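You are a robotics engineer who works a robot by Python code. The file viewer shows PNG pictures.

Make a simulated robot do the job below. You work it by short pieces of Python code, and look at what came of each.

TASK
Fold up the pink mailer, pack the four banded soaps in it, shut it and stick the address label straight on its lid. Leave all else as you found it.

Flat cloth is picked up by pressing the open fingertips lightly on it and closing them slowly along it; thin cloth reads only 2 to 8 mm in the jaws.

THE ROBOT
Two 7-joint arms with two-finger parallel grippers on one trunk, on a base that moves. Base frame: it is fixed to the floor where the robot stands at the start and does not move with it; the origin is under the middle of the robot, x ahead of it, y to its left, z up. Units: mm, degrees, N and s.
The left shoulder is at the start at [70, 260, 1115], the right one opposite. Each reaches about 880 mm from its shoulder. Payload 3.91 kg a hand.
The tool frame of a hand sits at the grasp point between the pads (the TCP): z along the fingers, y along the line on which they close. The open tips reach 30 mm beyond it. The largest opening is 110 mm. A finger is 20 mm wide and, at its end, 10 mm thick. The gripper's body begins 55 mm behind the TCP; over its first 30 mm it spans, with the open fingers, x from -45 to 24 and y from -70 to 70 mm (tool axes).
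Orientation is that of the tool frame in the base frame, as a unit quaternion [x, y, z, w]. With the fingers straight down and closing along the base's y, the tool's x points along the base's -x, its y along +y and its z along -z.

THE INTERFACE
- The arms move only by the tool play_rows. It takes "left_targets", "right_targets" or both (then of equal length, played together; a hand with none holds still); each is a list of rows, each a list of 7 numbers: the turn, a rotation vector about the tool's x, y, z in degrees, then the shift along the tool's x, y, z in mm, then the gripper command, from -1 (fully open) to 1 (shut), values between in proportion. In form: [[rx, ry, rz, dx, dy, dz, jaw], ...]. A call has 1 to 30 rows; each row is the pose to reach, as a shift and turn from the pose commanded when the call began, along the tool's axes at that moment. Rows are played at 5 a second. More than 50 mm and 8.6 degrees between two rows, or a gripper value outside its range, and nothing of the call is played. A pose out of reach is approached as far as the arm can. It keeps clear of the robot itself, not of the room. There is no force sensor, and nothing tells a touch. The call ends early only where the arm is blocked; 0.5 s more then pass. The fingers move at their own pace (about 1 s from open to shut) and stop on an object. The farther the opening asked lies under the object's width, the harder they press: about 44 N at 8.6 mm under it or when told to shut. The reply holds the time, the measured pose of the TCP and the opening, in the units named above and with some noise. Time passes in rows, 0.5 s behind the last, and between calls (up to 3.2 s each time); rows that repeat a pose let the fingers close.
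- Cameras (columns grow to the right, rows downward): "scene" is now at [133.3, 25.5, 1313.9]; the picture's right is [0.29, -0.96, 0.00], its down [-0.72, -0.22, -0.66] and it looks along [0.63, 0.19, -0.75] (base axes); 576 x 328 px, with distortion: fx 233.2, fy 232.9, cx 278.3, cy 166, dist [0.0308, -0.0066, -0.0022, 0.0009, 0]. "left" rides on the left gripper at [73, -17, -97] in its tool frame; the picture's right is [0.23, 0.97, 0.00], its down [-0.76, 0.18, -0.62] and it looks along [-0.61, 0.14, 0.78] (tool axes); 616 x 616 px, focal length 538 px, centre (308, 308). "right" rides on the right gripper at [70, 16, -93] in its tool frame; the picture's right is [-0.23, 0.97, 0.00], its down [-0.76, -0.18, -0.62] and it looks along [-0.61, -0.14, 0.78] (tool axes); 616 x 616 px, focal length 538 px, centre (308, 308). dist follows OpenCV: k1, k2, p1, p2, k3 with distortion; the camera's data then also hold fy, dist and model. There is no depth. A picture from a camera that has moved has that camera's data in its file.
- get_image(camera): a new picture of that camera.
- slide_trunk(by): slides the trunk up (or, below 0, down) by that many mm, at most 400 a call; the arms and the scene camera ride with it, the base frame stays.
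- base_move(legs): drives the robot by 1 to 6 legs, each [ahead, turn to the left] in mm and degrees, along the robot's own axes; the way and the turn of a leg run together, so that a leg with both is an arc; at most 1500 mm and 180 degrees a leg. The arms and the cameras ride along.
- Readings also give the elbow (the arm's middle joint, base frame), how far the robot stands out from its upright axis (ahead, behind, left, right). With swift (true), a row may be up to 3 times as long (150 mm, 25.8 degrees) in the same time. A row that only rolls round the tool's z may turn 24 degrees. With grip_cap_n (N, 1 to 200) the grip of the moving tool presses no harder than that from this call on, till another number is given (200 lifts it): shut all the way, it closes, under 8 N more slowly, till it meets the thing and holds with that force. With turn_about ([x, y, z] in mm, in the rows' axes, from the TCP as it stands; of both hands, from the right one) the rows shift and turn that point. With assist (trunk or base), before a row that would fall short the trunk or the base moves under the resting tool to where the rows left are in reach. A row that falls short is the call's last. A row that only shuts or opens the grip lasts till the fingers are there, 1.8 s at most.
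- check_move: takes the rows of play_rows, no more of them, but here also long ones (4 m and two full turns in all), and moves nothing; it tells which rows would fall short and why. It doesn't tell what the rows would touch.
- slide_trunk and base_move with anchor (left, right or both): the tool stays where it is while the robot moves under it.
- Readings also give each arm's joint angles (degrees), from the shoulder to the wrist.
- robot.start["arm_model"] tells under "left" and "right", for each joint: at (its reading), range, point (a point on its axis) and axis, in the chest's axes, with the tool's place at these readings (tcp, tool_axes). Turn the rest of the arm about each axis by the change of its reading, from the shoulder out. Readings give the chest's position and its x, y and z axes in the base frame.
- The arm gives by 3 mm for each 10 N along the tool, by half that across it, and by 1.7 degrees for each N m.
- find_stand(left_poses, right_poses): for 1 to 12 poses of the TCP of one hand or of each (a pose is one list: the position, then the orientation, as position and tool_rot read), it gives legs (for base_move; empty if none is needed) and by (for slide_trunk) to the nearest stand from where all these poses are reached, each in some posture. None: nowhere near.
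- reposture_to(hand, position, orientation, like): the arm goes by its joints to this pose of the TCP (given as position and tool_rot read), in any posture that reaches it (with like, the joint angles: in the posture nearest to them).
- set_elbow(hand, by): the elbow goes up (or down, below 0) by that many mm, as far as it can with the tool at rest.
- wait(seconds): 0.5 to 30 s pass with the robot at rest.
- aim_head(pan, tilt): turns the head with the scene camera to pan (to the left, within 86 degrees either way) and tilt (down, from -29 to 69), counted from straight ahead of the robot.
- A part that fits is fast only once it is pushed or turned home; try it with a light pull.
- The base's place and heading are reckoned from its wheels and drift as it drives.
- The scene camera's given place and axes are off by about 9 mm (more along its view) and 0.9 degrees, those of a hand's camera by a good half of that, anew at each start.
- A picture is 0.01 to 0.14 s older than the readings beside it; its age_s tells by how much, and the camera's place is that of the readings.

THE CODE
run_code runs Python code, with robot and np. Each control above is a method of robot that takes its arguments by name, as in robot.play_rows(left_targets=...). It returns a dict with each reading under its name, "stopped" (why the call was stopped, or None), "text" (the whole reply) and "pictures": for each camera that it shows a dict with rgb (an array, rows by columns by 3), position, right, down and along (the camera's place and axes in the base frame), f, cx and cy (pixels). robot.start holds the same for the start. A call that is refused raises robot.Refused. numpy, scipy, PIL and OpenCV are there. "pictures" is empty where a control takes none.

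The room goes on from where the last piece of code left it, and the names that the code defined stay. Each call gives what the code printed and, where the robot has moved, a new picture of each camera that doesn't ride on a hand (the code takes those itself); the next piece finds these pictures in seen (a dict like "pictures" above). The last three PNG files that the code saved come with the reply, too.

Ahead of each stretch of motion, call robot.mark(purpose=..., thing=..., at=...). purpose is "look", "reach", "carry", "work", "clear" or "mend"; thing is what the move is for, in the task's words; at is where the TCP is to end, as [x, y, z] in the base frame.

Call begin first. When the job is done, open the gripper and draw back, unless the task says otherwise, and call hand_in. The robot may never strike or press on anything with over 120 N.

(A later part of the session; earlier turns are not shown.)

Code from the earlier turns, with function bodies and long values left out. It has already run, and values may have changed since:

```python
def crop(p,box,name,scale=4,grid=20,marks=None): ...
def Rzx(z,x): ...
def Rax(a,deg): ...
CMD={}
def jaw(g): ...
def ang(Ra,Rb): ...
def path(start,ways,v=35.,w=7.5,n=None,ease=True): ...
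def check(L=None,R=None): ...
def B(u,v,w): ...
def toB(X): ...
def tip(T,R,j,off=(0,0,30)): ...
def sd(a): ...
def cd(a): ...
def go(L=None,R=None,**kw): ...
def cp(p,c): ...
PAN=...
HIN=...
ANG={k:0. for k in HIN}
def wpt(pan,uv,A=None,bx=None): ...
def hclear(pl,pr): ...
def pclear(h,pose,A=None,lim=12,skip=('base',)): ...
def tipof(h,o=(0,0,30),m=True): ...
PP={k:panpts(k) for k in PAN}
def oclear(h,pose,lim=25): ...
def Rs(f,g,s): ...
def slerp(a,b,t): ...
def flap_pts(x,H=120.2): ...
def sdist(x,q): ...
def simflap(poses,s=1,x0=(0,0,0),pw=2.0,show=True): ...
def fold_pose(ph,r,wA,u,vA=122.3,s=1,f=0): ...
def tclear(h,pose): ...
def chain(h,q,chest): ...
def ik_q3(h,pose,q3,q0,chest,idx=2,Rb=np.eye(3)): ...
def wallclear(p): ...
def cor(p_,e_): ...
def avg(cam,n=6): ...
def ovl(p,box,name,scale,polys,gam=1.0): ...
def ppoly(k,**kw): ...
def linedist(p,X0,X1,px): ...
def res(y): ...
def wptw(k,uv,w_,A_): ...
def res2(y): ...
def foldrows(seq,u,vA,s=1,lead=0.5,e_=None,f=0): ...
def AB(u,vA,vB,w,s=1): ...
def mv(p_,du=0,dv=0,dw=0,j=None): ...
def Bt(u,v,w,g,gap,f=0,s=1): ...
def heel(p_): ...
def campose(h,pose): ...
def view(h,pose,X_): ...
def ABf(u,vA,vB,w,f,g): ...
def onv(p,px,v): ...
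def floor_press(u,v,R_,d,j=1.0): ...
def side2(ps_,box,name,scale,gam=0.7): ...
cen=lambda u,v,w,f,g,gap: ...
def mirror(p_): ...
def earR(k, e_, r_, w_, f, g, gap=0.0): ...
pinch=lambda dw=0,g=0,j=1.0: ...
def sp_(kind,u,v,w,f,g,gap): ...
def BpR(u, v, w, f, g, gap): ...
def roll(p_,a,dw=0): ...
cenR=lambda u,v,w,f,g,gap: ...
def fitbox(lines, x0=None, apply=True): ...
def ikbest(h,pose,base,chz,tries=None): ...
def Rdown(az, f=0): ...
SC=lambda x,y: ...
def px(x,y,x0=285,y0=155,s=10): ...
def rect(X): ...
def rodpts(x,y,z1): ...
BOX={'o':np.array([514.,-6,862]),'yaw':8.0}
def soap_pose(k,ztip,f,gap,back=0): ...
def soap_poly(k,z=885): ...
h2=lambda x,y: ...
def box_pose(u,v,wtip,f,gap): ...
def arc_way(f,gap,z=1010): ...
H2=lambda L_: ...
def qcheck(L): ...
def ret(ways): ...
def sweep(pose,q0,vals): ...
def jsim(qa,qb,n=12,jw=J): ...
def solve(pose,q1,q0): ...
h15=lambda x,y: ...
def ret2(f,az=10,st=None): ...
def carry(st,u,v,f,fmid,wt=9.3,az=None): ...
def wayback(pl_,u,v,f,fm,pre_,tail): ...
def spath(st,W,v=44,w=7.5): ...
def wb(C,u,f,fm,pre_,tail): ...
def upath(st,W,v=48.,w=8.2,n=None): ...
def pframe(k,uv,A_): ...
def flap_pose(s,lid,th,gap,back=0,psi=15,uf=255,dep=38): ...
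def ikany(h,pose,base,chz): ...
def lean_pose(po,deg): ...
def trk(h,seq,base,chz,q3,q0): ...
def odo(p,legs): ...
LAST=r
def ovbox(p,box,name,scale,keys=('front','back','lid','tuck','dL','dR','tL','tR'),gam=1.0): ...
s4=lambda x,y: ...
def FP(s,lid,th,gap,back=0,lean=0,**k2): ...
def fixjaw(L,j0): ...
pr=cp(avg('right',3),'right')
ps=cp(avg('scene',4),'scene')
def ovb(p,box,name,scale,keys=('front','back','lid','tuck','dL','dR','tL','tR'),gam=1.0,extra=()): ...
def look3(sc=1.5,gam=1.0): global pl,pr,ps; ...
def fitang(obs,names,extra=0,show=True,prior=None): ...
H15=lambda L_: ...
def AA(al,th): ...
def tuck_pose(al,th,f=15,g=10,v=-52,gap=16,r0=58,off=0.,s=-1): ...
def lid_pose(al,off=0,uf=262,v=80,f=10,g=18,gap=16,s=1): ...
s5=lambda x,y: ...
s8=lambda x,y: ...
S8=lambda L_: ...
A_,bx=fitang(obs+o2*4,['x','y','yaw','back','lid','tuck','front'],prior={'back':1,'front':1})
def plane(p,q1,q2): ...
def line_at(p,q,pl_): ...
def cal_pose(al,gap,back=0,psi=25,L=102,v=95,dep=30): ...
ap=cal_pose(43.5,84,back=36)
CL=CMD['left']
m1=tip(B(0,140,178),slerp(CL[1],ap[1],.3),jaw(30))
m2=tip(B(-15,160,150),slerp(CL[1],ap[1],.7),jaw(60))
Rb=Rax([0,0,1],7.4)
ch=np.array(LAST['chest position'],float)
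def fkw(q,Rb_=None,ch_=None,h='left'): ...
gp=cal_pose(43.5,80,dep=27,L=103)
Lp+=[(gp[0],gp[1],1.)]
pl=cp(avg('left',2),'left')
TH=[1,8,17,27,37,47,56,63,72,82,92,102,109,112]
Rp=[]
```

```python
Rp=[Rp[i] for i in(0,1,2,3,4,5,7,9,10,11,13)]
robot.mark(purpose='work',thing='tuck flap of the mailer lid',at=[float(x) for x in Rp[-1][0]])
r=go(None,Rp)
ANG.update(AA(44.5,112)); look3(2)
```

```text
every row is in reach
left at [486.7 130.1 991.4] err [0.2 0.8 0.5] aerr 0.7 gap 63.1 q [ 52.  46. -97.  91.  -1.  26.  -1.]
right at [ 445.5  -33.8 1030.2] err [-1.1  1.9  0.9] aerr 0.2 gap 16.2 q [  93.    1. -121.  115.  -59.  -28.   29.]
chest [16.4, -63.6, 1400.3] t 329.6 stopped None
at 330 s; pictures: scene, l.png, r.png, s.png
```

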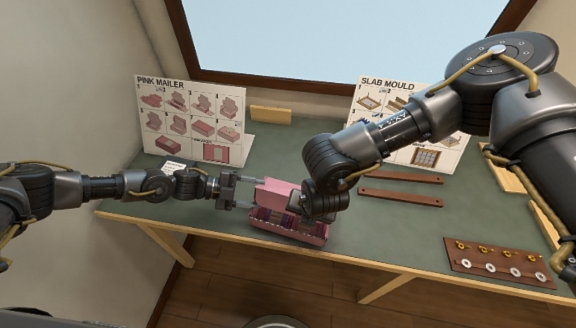

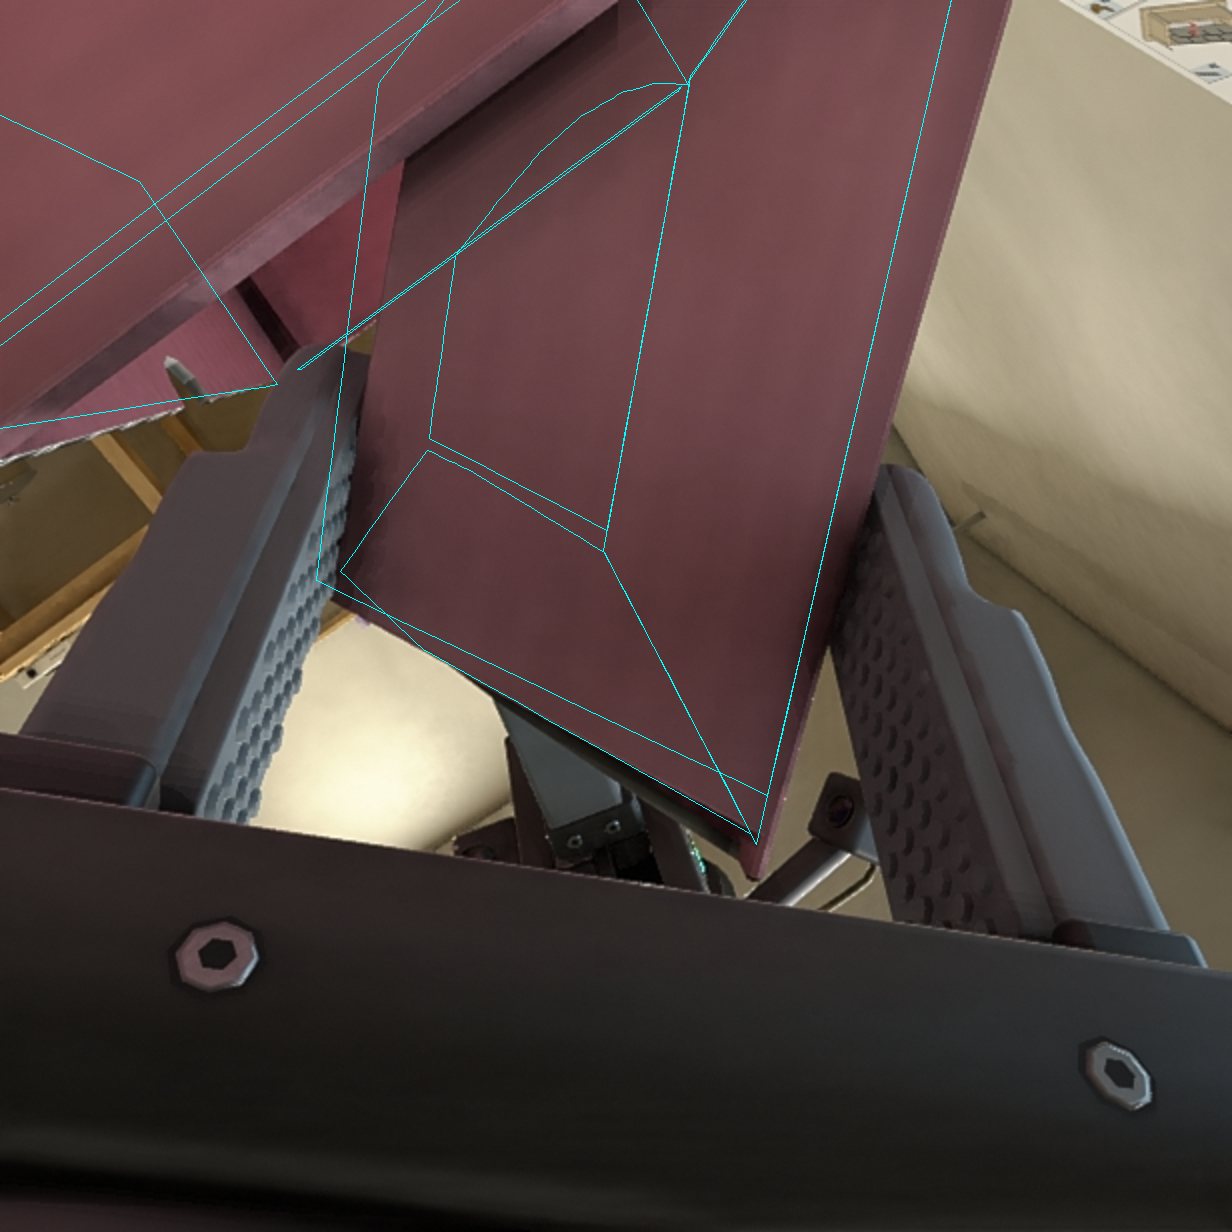

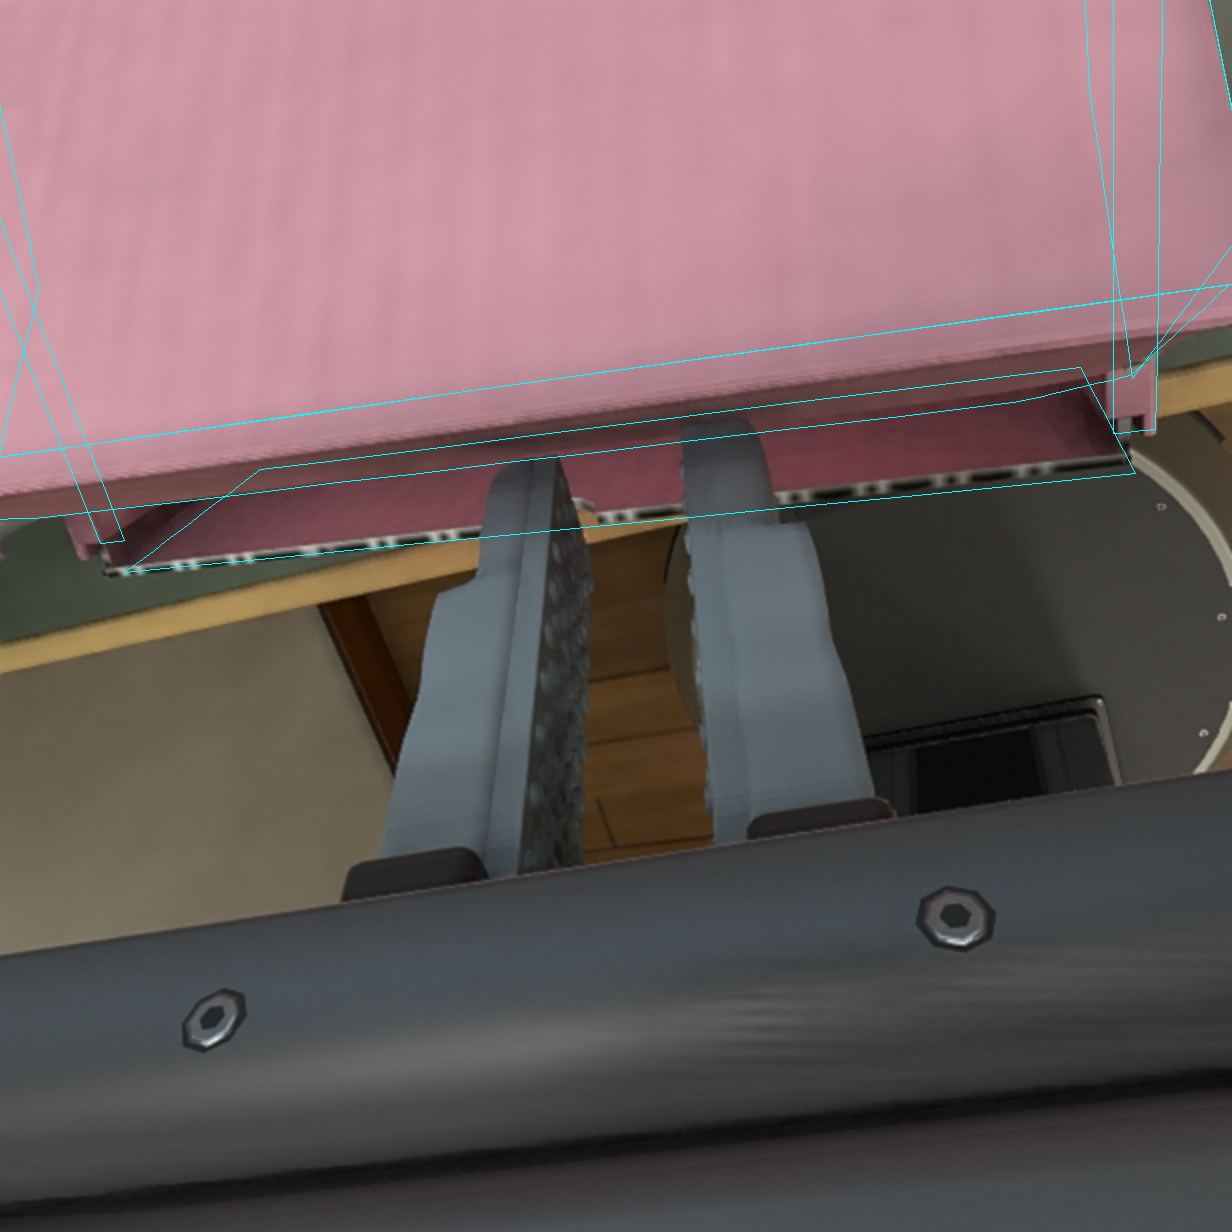

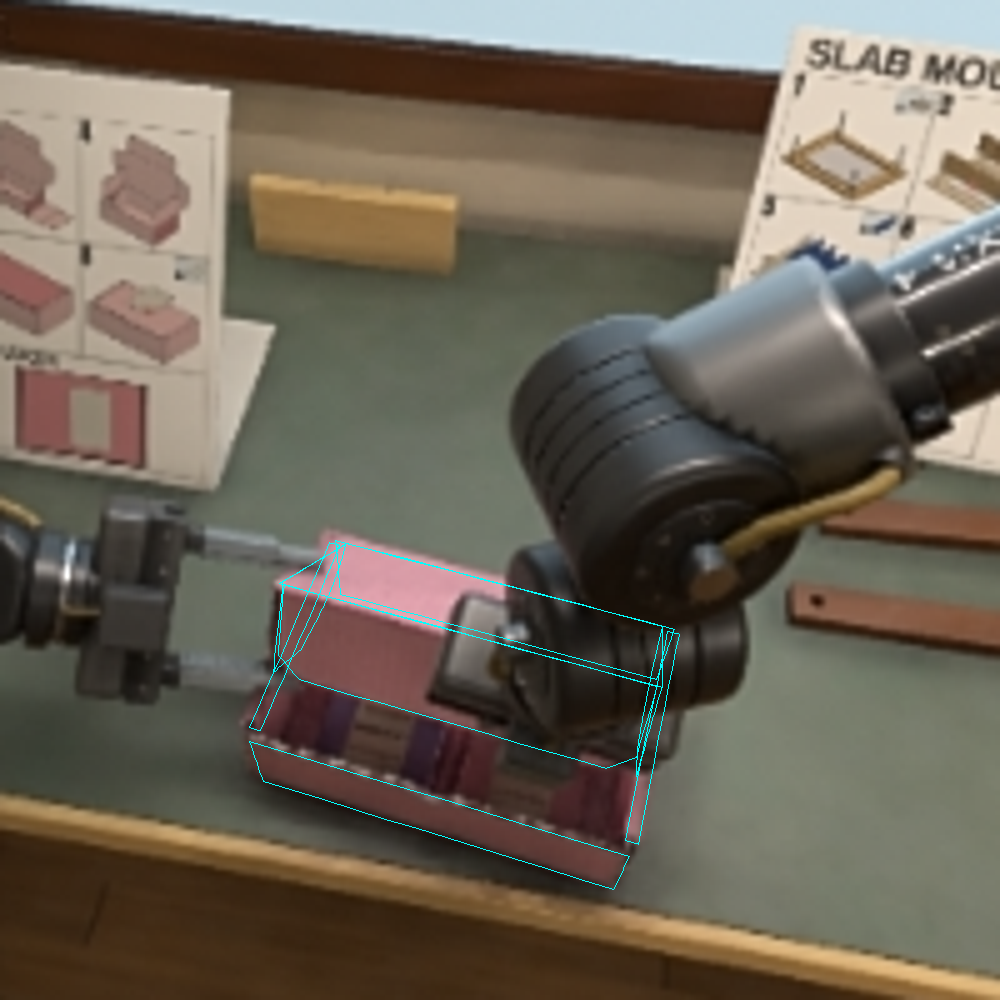

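```python
CL=CMD['left']; JO=jaw(78)
Lp=[(CL[0],CL[1],JO)]+[(CL[0]-CL[1][:,2]*d,CL[1],JO) for d in(10,26,36)]
R0=CMD['right']
Rp=[R0]*3+[tuck_pose(al,th,v=-50,r0=53) for al,th in((42,112),(38,111),(34,110),(32,110))]
robot.mark(purpose='work',thing='tuck flap of the mailer lid',at=[float(x) for x in Rp[-1][0]])
r=go(Lp,Rp)
ANG.update(AA(32,110)); look3(2)
```

```text
every row is in reach
left at [ 474.4  163.4 1002.3] err [-2.3  1.   0.9] aerr 0.3 gap 77.8 q [ 53.  50. -97.  93.  -3.  30.  -1.]
right at [ 430.6  -36.  1001.9] err [-2.3 -0.9 -0.2] aerr 0.1 gap 16.2 q [  89.   -0. -123.  115.  -59.  -32.   29.]
chest [16.1, -63.5, 1400.4] t 331.6 stopped None
at 332 s; pictures: scene, l.png, r.png, s.png
```

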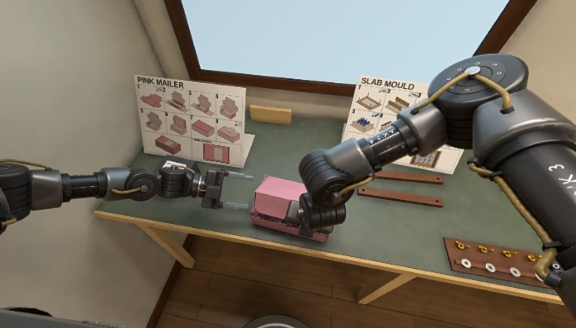

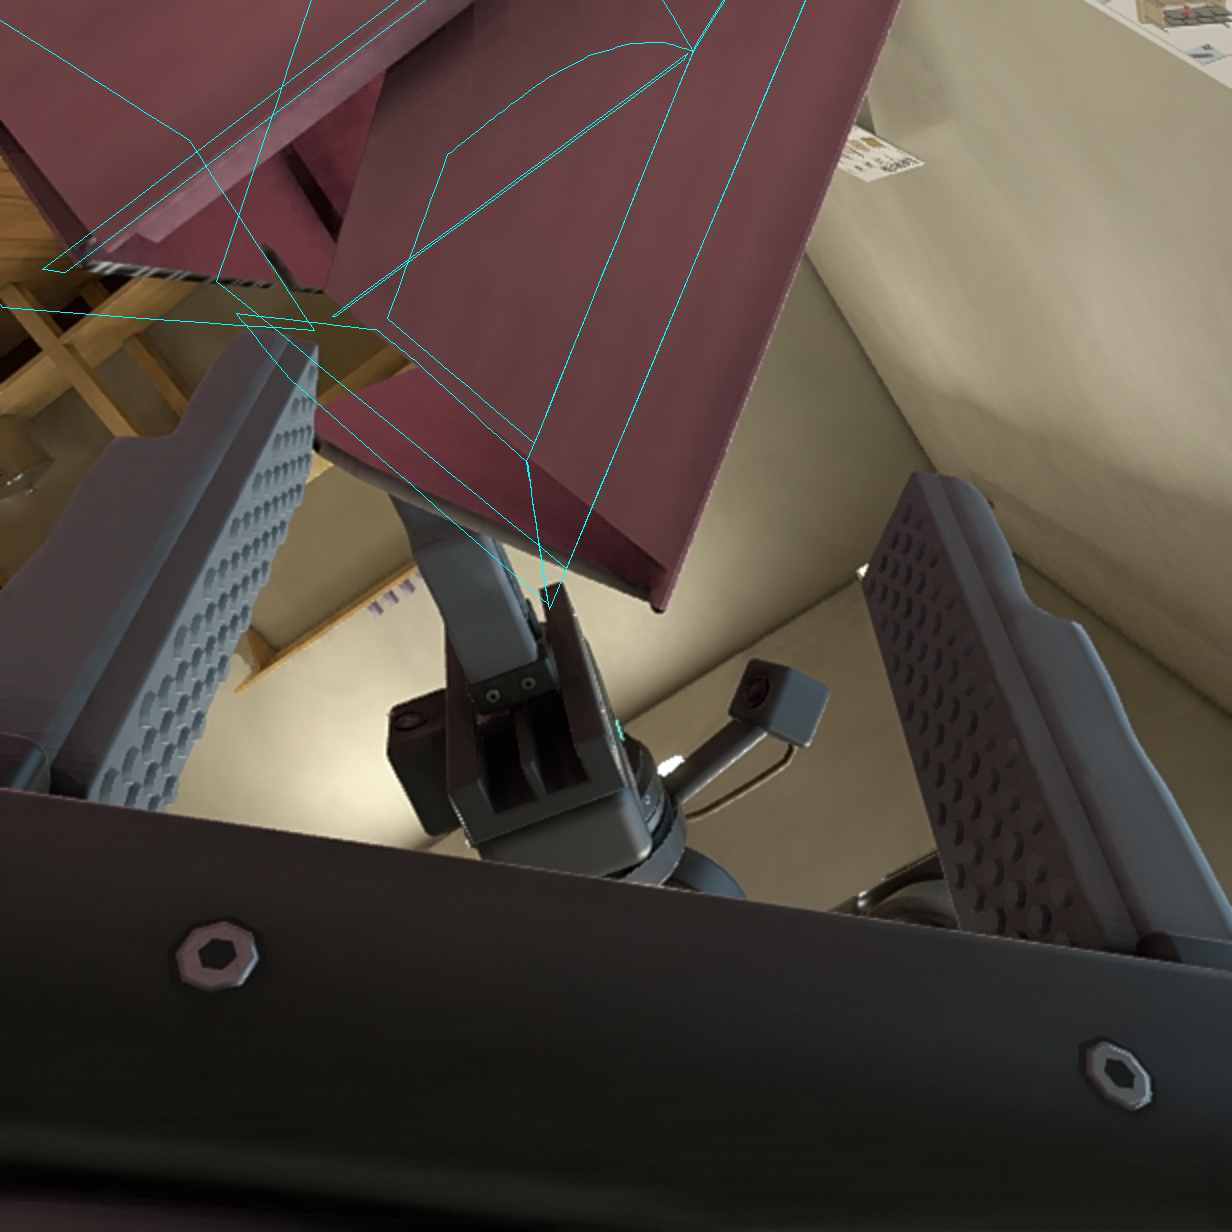

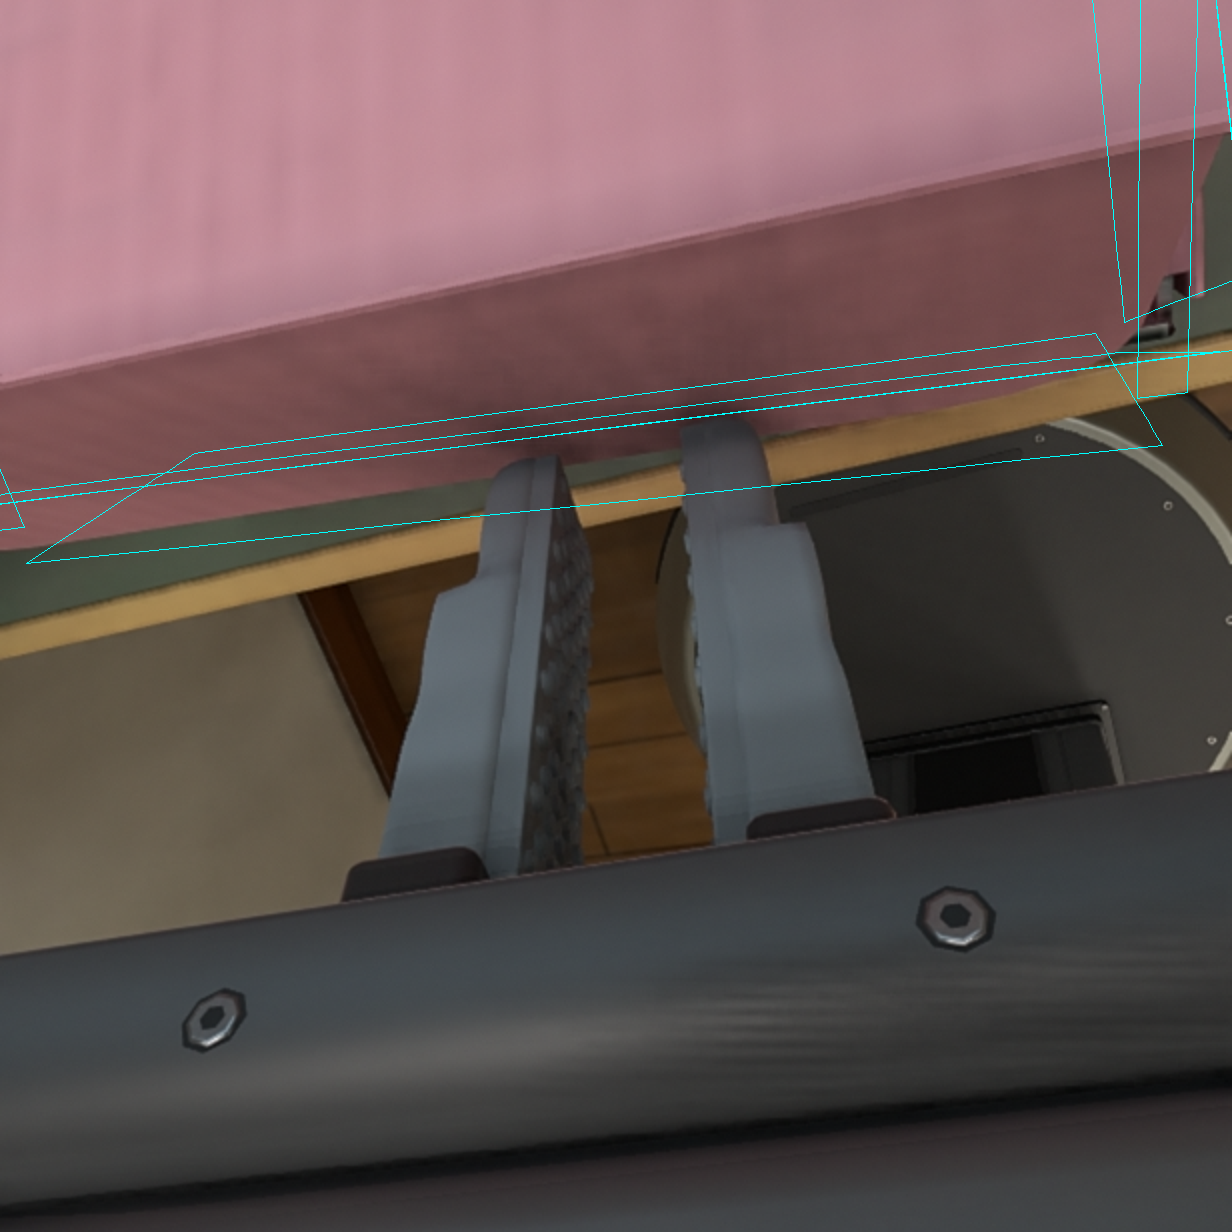

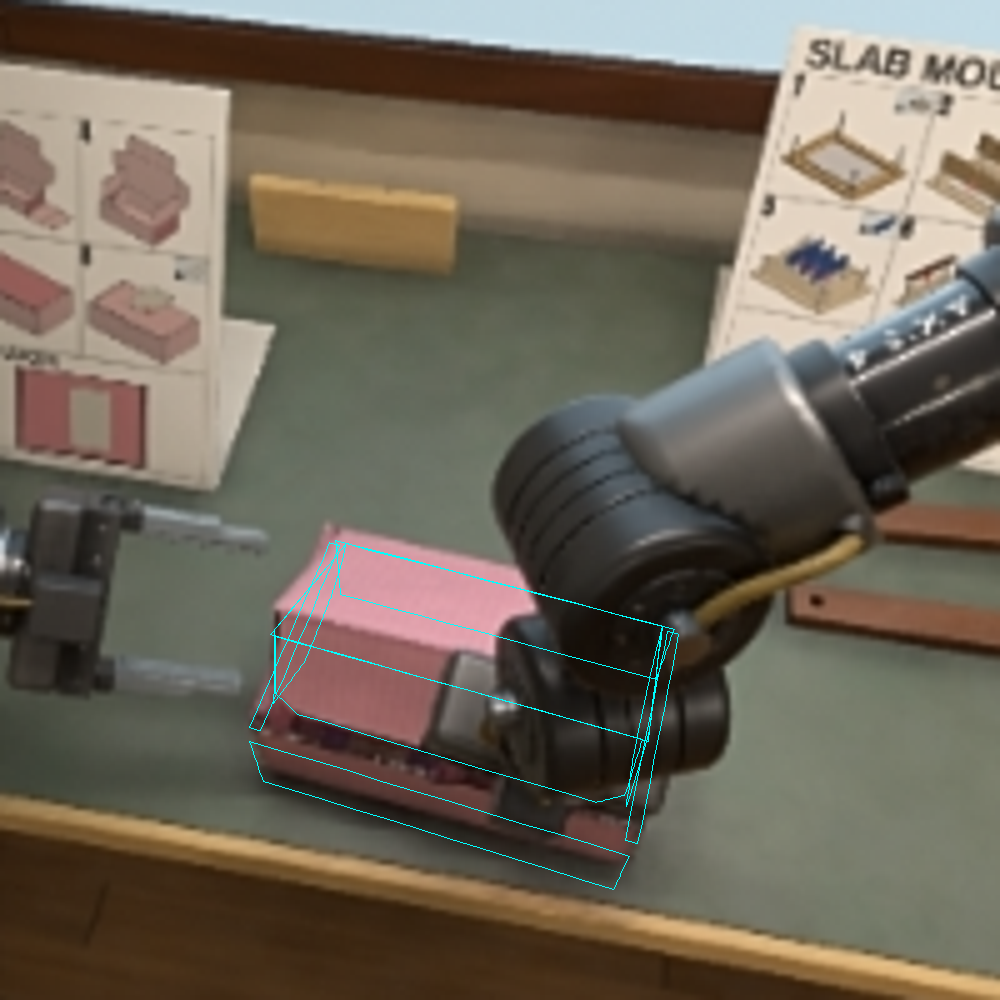

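```python
obs=[(pl,'lid',(292,109,-.5),h2(661,607)),
(pl,'lid',((150,110,-.9),(280,110,-.9)),H2([(900,2),(760,350)])),
(pl,'dL',(265.5,170),h2(326,290)),
(pl,'tuck',((300,104,-1),(340,104,-1)),H2([(400,495),(600,585)])),
(pl,'front',((-146,100),(-146,-100)),H2([(95,267),(250,284)])),
(pl,'box',((-70,122,69.4),(70,122,69.4)),H2([(140,232),(430,2)])),
(pr,'lid',((292,100,-.9),(292,-100,-.9)),H2([(5,380),(600,245),(1225,122)])),
(pr,'tuck',((357,100),(357,-100)),H2([(60,541),(450,478),(800,428),(1000,392)])),
(pr,'box',(-75,-122.5,69.4),h2(1201,293)),
(pr,'front',((-146,100),(-146,-100)),H2([(1160,333)]))]
o2=[(ps,'lid',((292,100,-.9),(292,-100,-.9)),[s5(280,611),s5(440,650)]),(ps,'lid',((145.5,100),(145.5,-100)),[s5(340,527),s5(515,566)])]
BOX['o'][0]+=15; ANG.update(tuck=90)
A_,bx=fitang(obs+o2*2,['x','y','yaw','back','lid','tuck','front'],prior={'back':1,'front':1})
ANG.update(A_); BOX.update(bx)
print('alpha',180-ANG['back']-ANG['lid'],'front corner of finger',tipof('right',(9,11,29.5)),'hinge',toB(np.ravel(wpt('tuck',(292,-50)))),'tip',toB(np.ravel(wpt('tuck',(357,-50)))),'front top',toB(np.ravel(wpt('front',(-146,-50)))))
ovb(pl,(0,0,616,616),'l.png',1.5); ovb(pr,(0,0,616,616),'r.png',1.5)
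```

```text
{'x': np.float64(521.5), 'y': np.float64(6.2), 'yaw': np.float64(-0.8), 'back': np.float64(92.4), 'lid': np.float64(51.4), 'tuck': np.float64(94.9), 'front': np.float64(86.8)} [-0.6 -3.2 -9.3 -2.6 -4.3  5.2 -0.6 -3.9  3.5  0.1 15.7 13.3  5.8 -0.6  1.9  3.4 -0.   0.1 -3.4  7.   1.1 -3.   1.1  0.9 -1.  -1.4  1.1  0.9 -1.  -1.4 -0.
  0.   0.   1.9 -0.   0.   0.8]
alpha 36.235967177023284 front corner of finger [-73.8 -49.6 112.3] hinge [-44.5 -50.  155.4] tip [-78.3 -50.   99.9] front top [-80.5 -50.   69.3]
at 332 s; pictures: l.png, r.png
```

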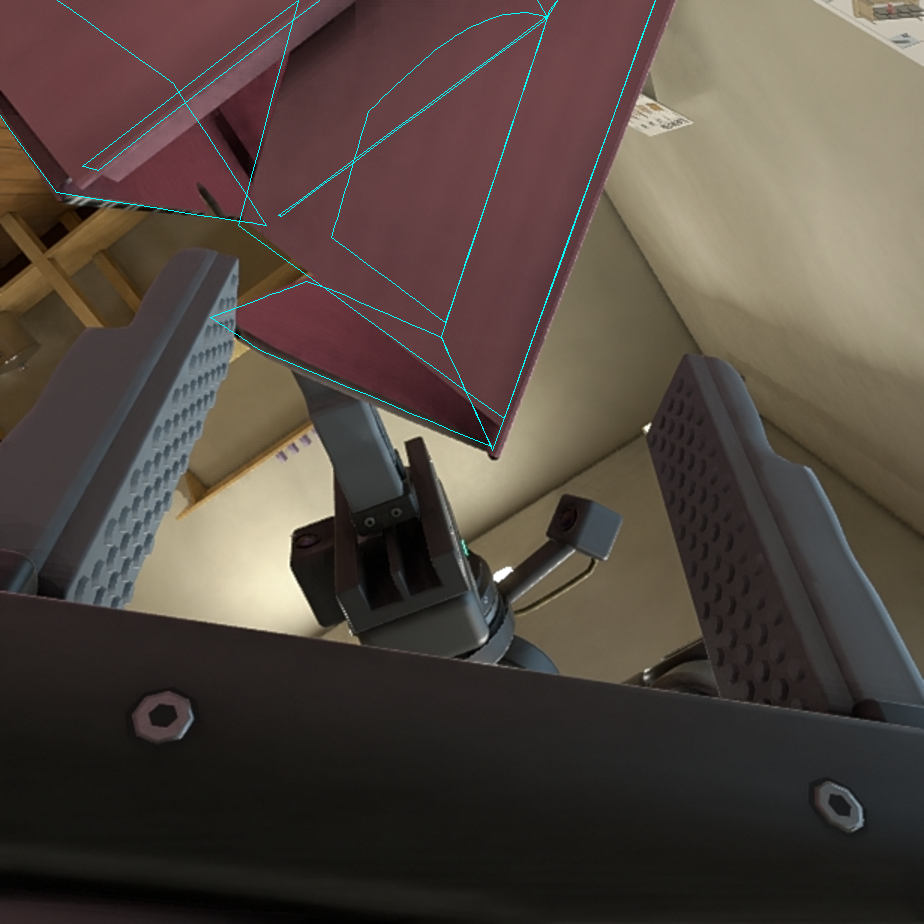

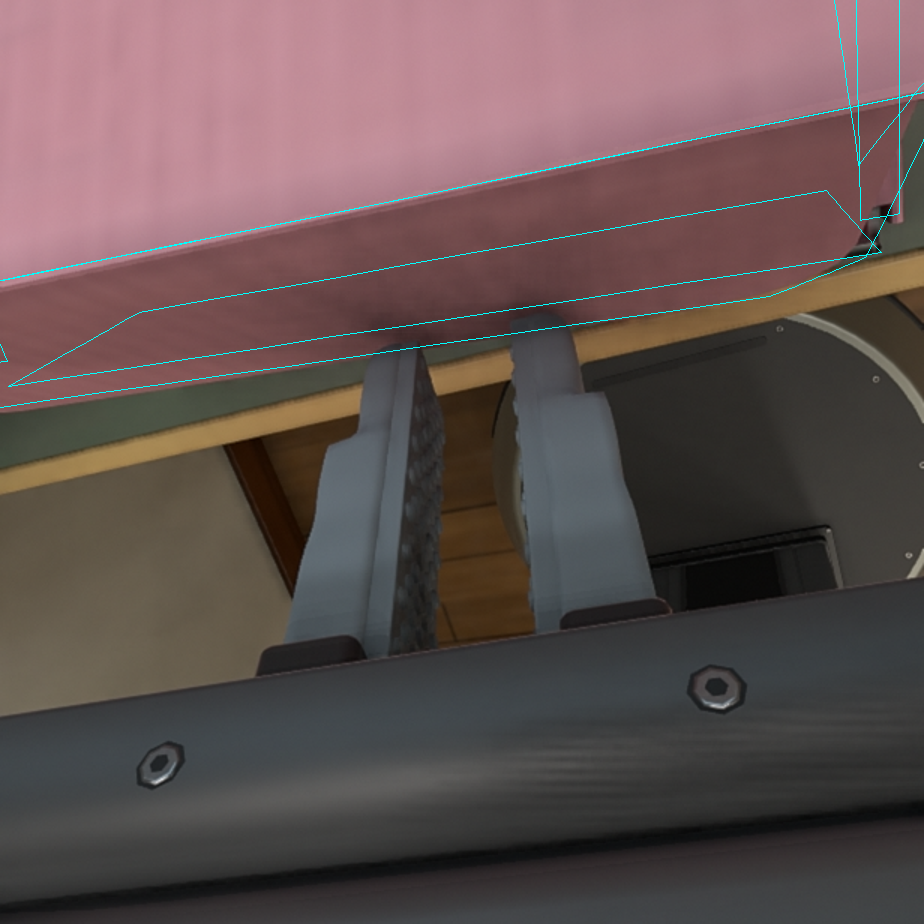

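```python
ANG.update(back=92,lid=52)
def top_pose(al,off=0,L=45,v=35,f=8,gap=40):
    A_=dict(ANG); A_.update(AA(al,0)); R=Rs(f,0,1); X=wptw('lid',(145.5+L,v),-1.2-off,A_)
    return tip(X,R,jaw(gap),off=(-9,0,29.7))
def tuck2(al,th,w_,f=15,g=10,v=-50,off=0):
    A_=dict(ANG); A_.update(AA(al,th)); a=wptw('tuck',(292,v),-1.2-off,A_); b=wptw('tuck',(357,v),-1.2-off,A_)
    t=(862+w_-a[2])/(b[2]-a[2]); X=a+t*(b-a)
    return tip(X,Rs(f,g,-1),jaw(16),off=(9,11,29.5))
CL=CMD['left']; hv=top_pose(36,off=7)
m1=tip(B(-15,165,150),slerp(CL[1],hv[1],.25),jaw(66)); m2=tip(B(25,125,165),slerp(CL[1],hv[1],.65),jaw(50)); m3=tip(B(48,60,130),slerp(CL[1],hv[1],.95),jaw(40))
Lp=fixjaw(upath(CL,[m1,m2,m3,hv],v=38,w=8.2),CL[2])
for i,p in enumerate(Lp): print(i,round((1-p[2])*55),toB(p[0]+30*p[1][:,2]).round(),pclear('left',p,lim=14),oclear('left',p,40),hclear(p,CMD['right']))
SEQ2=[(34,98,110),(31,102,106),(27,105,101),(22,104,96),(17,100,92)]
L2=[top_pose(al) for al,th,w_ in SEQ2]; R2=[tuck2(*x) for x in SEQ2]
print([toB(p[0]+p[1]@np.array([9,11,29.5])).round(1).tolist() for p in R2],[hclear(a,b) for a,b in zip(L2,R2)])
r=check(Lp+L2,[CMD['right']]*len(Lp)+R2)
```

```text
0 78 [-36. 134. 133.] {} {} (135.3, 'f+', 'body')
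1 73 [-29. 149. 140.] {} {} (144.9, 'f+', 'body')
2 69 [-21. 161. 146.] {} {} (151.8, 'f+', 'body')
3 65 [-13. 165. 151.] {} {} (153.6, 'f+', 'body')
4 62 [ -5. 162. 156.] {} {} (150.8, 'f+', 'body')
5 59 [  4. 155. 160.] {} {} (145.7, 'f+', 'body')
6 55 [ 13. 144. 164.] {} {} (139.9, 'f+', 'body')
7 52 [ 21. 132. 165.] {} {} (125.3, 'body', 'body')
8 52 [ 28. 119. 164.] {} {} (107.8, 'body', 'body')
9 46 [ 35. 103. 157.] {} {} (89.8, 'body', 'body')
10 46 [ 42.  83. 146.] {} {} (77.1, 'body', 'body')
11 46 [ 47.  63. 132.] {} {} (60.2, 'body', 'cam')
12 40 [ 51.  42. 111.] {'f-/lid': 13.1} {} (39.3, 'body', 'cam')
13 40 [ 52.  35. 103.] {'f+/lid': 7.3, 'f-/lid': 7.3} {} (30.3, 'body', 'cam')
[[-68.5, -50.0, 110.0], [-65.8, -50.0, 106.0], [-64.9, -50.0, 101.0], [-66.7, -50.0, 96.0], [-69.5, -50.0, 92.0]] [(29.4, 'body', 'cam'), (29.0, 'body', 'cam'), (28.9, 'body', 'cam'), (28.9, 'body', 'cam'), (29.1, 'body', 'cam')]
every row is in reach
at 332 s; pictures: scene
```

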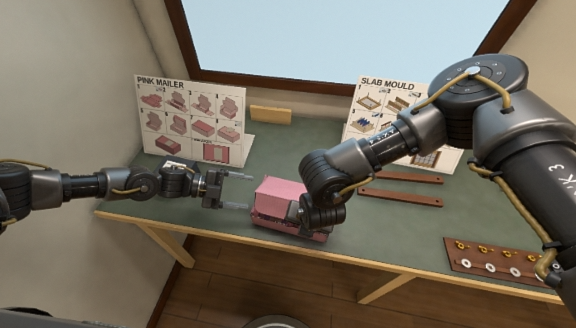

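```python
eR=np.array([-2.3,-.5,0])
Lq=Lp+[top_pose(35),top_pose(33.5),top_pose(31.5)]
Rq=[CMD['right']]*(len(Lp)+1)+[cor(tuck2(33.5,100,109),eR),cor(tuck2(31.5,104,106),eR)]
robot.mark(purpose='work',thing='mailer lid and tuck flap',at=[float(x) for x in Lq[-1][0]])
r=go(Lq,Rq)
ANG.update(AA(31.5,104)); look3(1.5)
```

```text
every row is in reach
left at [563.8  40.6 988. ] err [ 0.5 -0.1  1.9] aerr 0.5 gap 41.5 q [  90.   -2. -124.   78.  -54.   -2.  -16.]
right at [439.6 -36.6 995. ] err [-2.5 -0.2 -0.6] aerr 0.3 gap 16.2 q [  89.    1. -124.  113.  -56.  -31.   24.]
chest [17.1, -63.8, 1397.3] t 335.6 stopped None
at 336 s; pictures: scene, l.png, r.png, s.png
```

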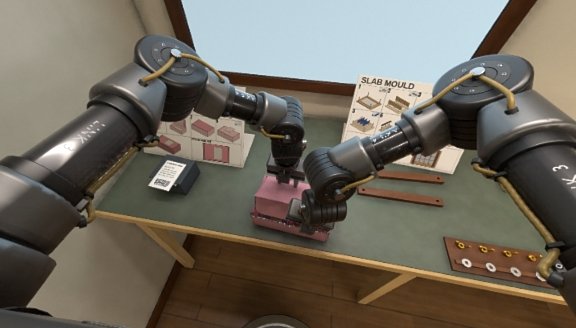

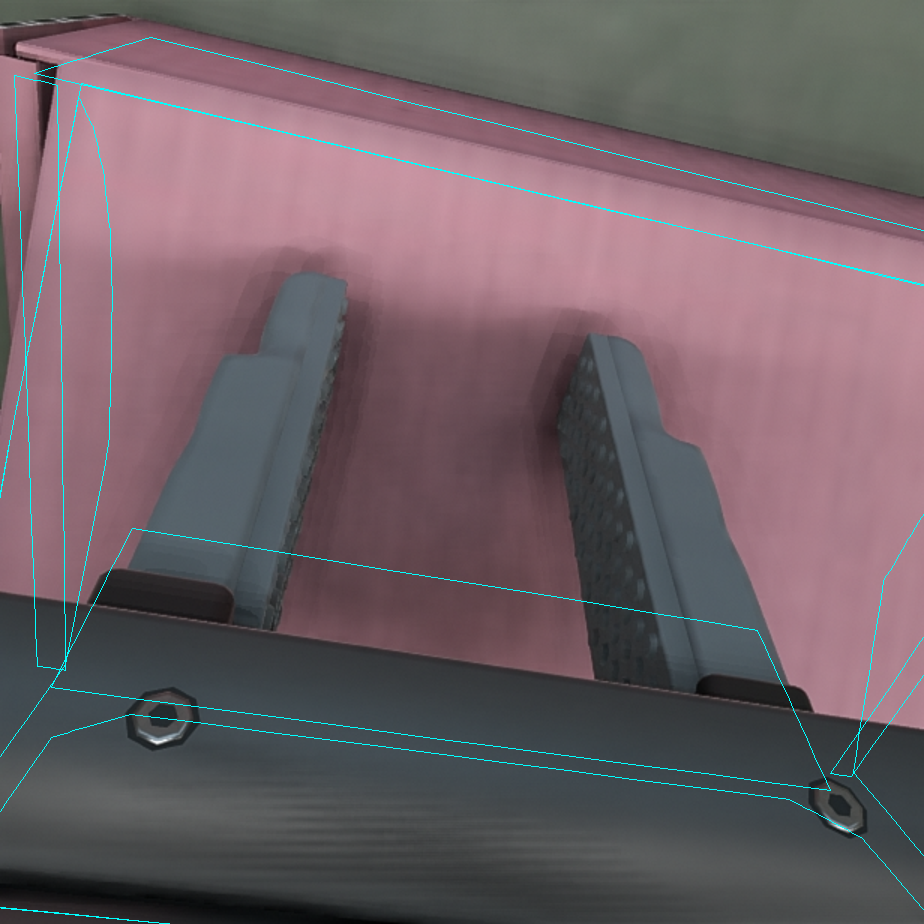

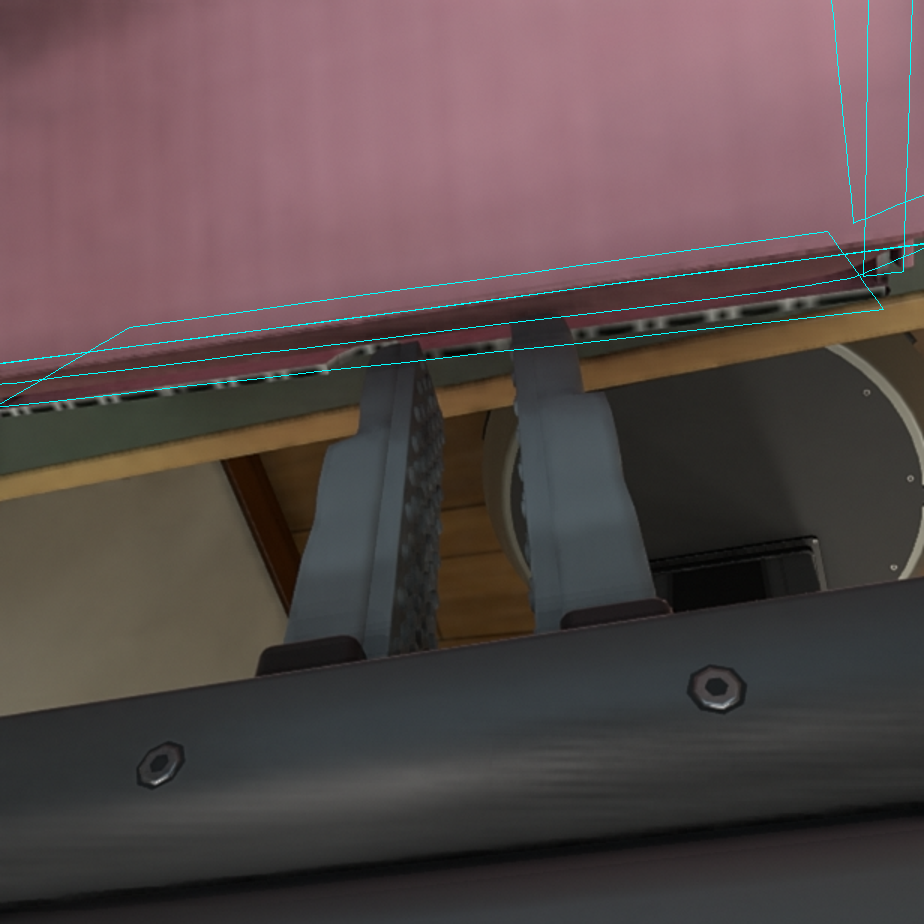

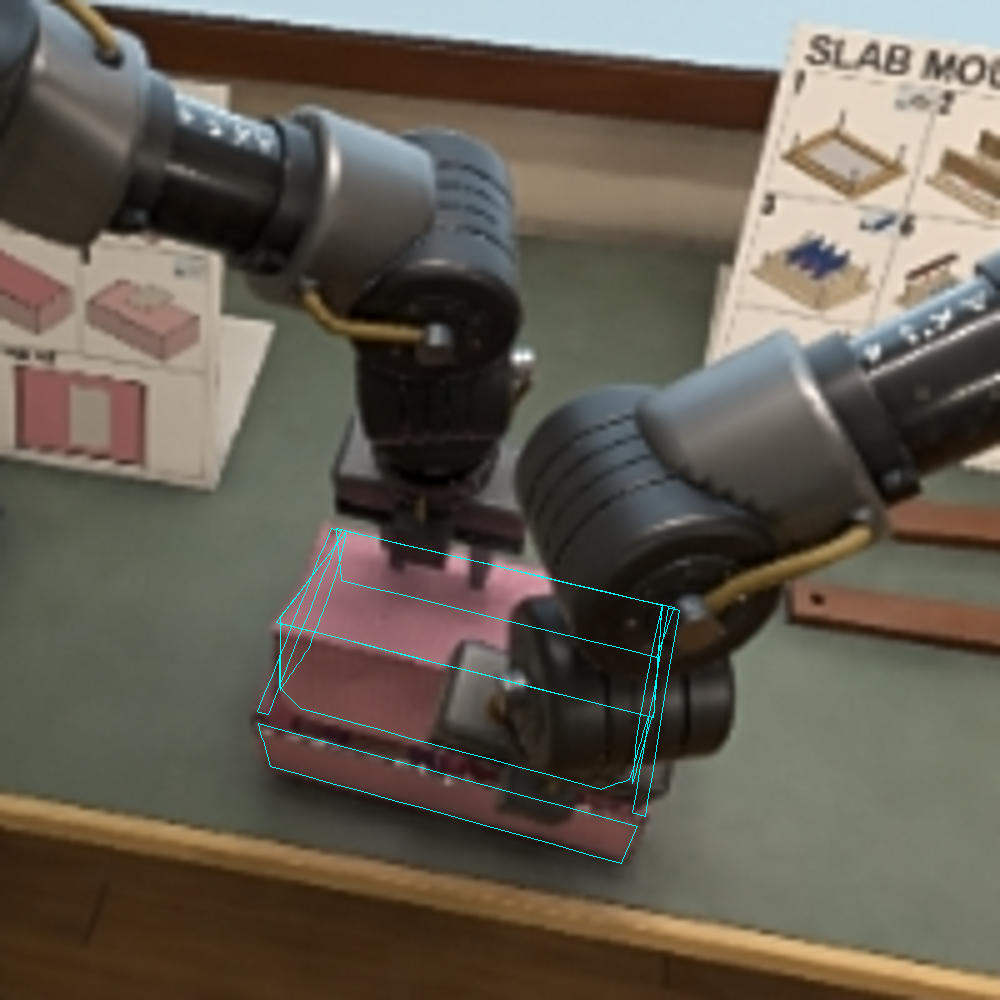

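```python
obs=[(pl,'lid',((145.5,100,-.9),(145.5,-100,-.9)),H15([(70,64),(500,157),(920,242)])),
(pl,'box',((77.5,100,0),(77.5,-100,0)),H15([(150,20),(560,116),(920,195)])),
(pl,'lid',((150,110,-.9),(280,110,-.9)),H15([(57,68),(4,380)])),
(pr,'lid',((292,100,-.9),(292,-100,-.9)),H15([(3,372),(450,303),(920,233)])),
(pr,'tuck',((357,100),(357,-100)),H15([(60,384),(300,351),(480,331),(700,305)])),
(pr,'box',(-75,-122.5,69.4),h15(912,266)),
(pr,'front',((-146,100),(-146,-100)),H15([(20,411),(250,380),(650,323),(880,292)]))]
o2=[(ps,'lid',((292,100,-.9),(292,-100,-.9)),[s5(280,627),s5(440,662)]),(ps,'tuck',((357,100),(357,-100)),[s5(310,714),s5(420,740)])]
A_,bx=fitang(obs+o2*2,['x','y','yaw','back','lid','tuck','front'],prior={'back':.5,'front':1})
ANG.update(A_); BOX.update(bx)
print('alpha',180-ANG['back']-ANG['lid'],'front corner of finger',tipof('right',(9,11,29.5)),'hinge',toB(np.ravel(wpt('tuck',(292,-50)))),'tip',toB(np.ravel(wpt('tuck',(357,-50)))),'front top',toB(np.ravel(wpt('front',(-146,-50)))),'lid hinge',toB(np.ravel(wpt('lid',(145.5,0)))),'L',tipof('left',(-9,0,29.7)))
crop(pr,(0,130,616,330),'r.png',2,20,)
```

```text
{'x': np.float64(525.4), 'y': np.float64(8.4), 'yaw': np.float64(-0.0), 'back': np.float64(91.6), 'lid': np.float64(63.1), 'tuck': np.float64(96.4), 'front': np.float64(84.5)} [ 1.6 -1.8 -8.8 -1.7 -2.8 -7.1 -2.8  3.3  4.9  2.4  1.4 -1.1 -1.9  0.7  2.9 -1.7 -8.6  3.9  2.6 -1.6 -2.8 -2.7 -3.5 -3.2 -3.6 -2.7 -3.5 -3.2 -3.6  0.   0.
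  0.  -0.2  0.  -0.  -2.2]
alpha 25.356016294880817 front corner of finger [-69.2 -50.9 105.4] hinge [-57.7 -50.  131.6] tip [-78.8 -50.   70.1] front top [-83.2 -50.   69.1] lid hinge [74.7 -0.  68.9] L [33.7 32.1 95.3]
at 336 s; pictures: r.png
```

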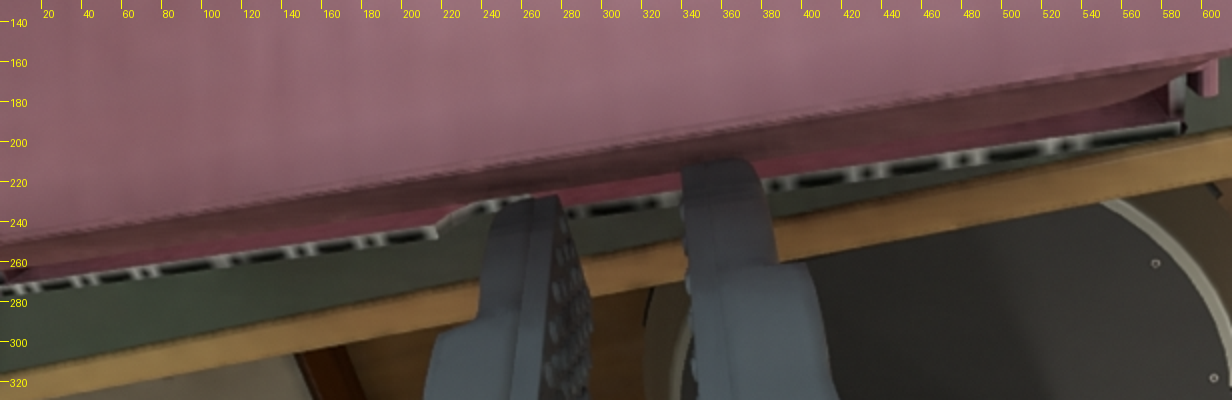

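```python
ANG.update(back=91)
eL=np.array([.5,0,1.5])
SEQ2=[(29.5,105,104),(26.5,105,101),(23,104,97),(19.5,101,94),(16,97,92)]
L2=[cor(top_pose(al,L=48,v=32),eL) for al,th,w_ in SEQ2]; R2=[cor(tuck2(*x),eR) for x in SEQ2]
L2=[(p,R,CMD['left'][2]) for p,R,j in L2]
print([toB(p[0]+p[1]@np.array([9,11,29.5])).round(1).tolist() for p in R2],[toB(p[0]+p[1]@np.array([-9,0,29.7])).round(1).tolist() for p in L2])
robot.mark(purpose='work',thing='mailer lid and tuck flap',at=[float(x) for x in L2[-1][0]])
r=go(L2,R2)
ANG.update(AA(16,95)); look3(1.5)
```

```text
[[-60.6, -49.5, 104.0], [-61.4, -49.5, 101.0], [-63.0, -49.5, 97.0], [-65.2, -49.5, 94.0], [-67.1, -49.5, 92.0]] [[33.7, 32.0, 92.1], [32.5, 32.0, 89.9], [31.2, 32.0, 87.2], [30.1, 32.0, 84.5], [29.1, 32.0, 81.8]]
every row is in reach
left at [559.8  39.2 977.1] err [ 0.5 -1.2  2.7] aerr 0.6 gap 41.1 q [  88.   -2. -124.   78.  -54.   -3.  -16.]
right at [438.6 -35.7 982.9] err [-3.  -0.4  1.3] aerr 0.5 gap 16.2 q [  88.    1. -124.  111.  -55.  -31.   22.]
chest [16.7, -63.5, 1397.3] t 337.4 stopped None
at 337 s; pictures: scene, l.png, r.png, s.png
```

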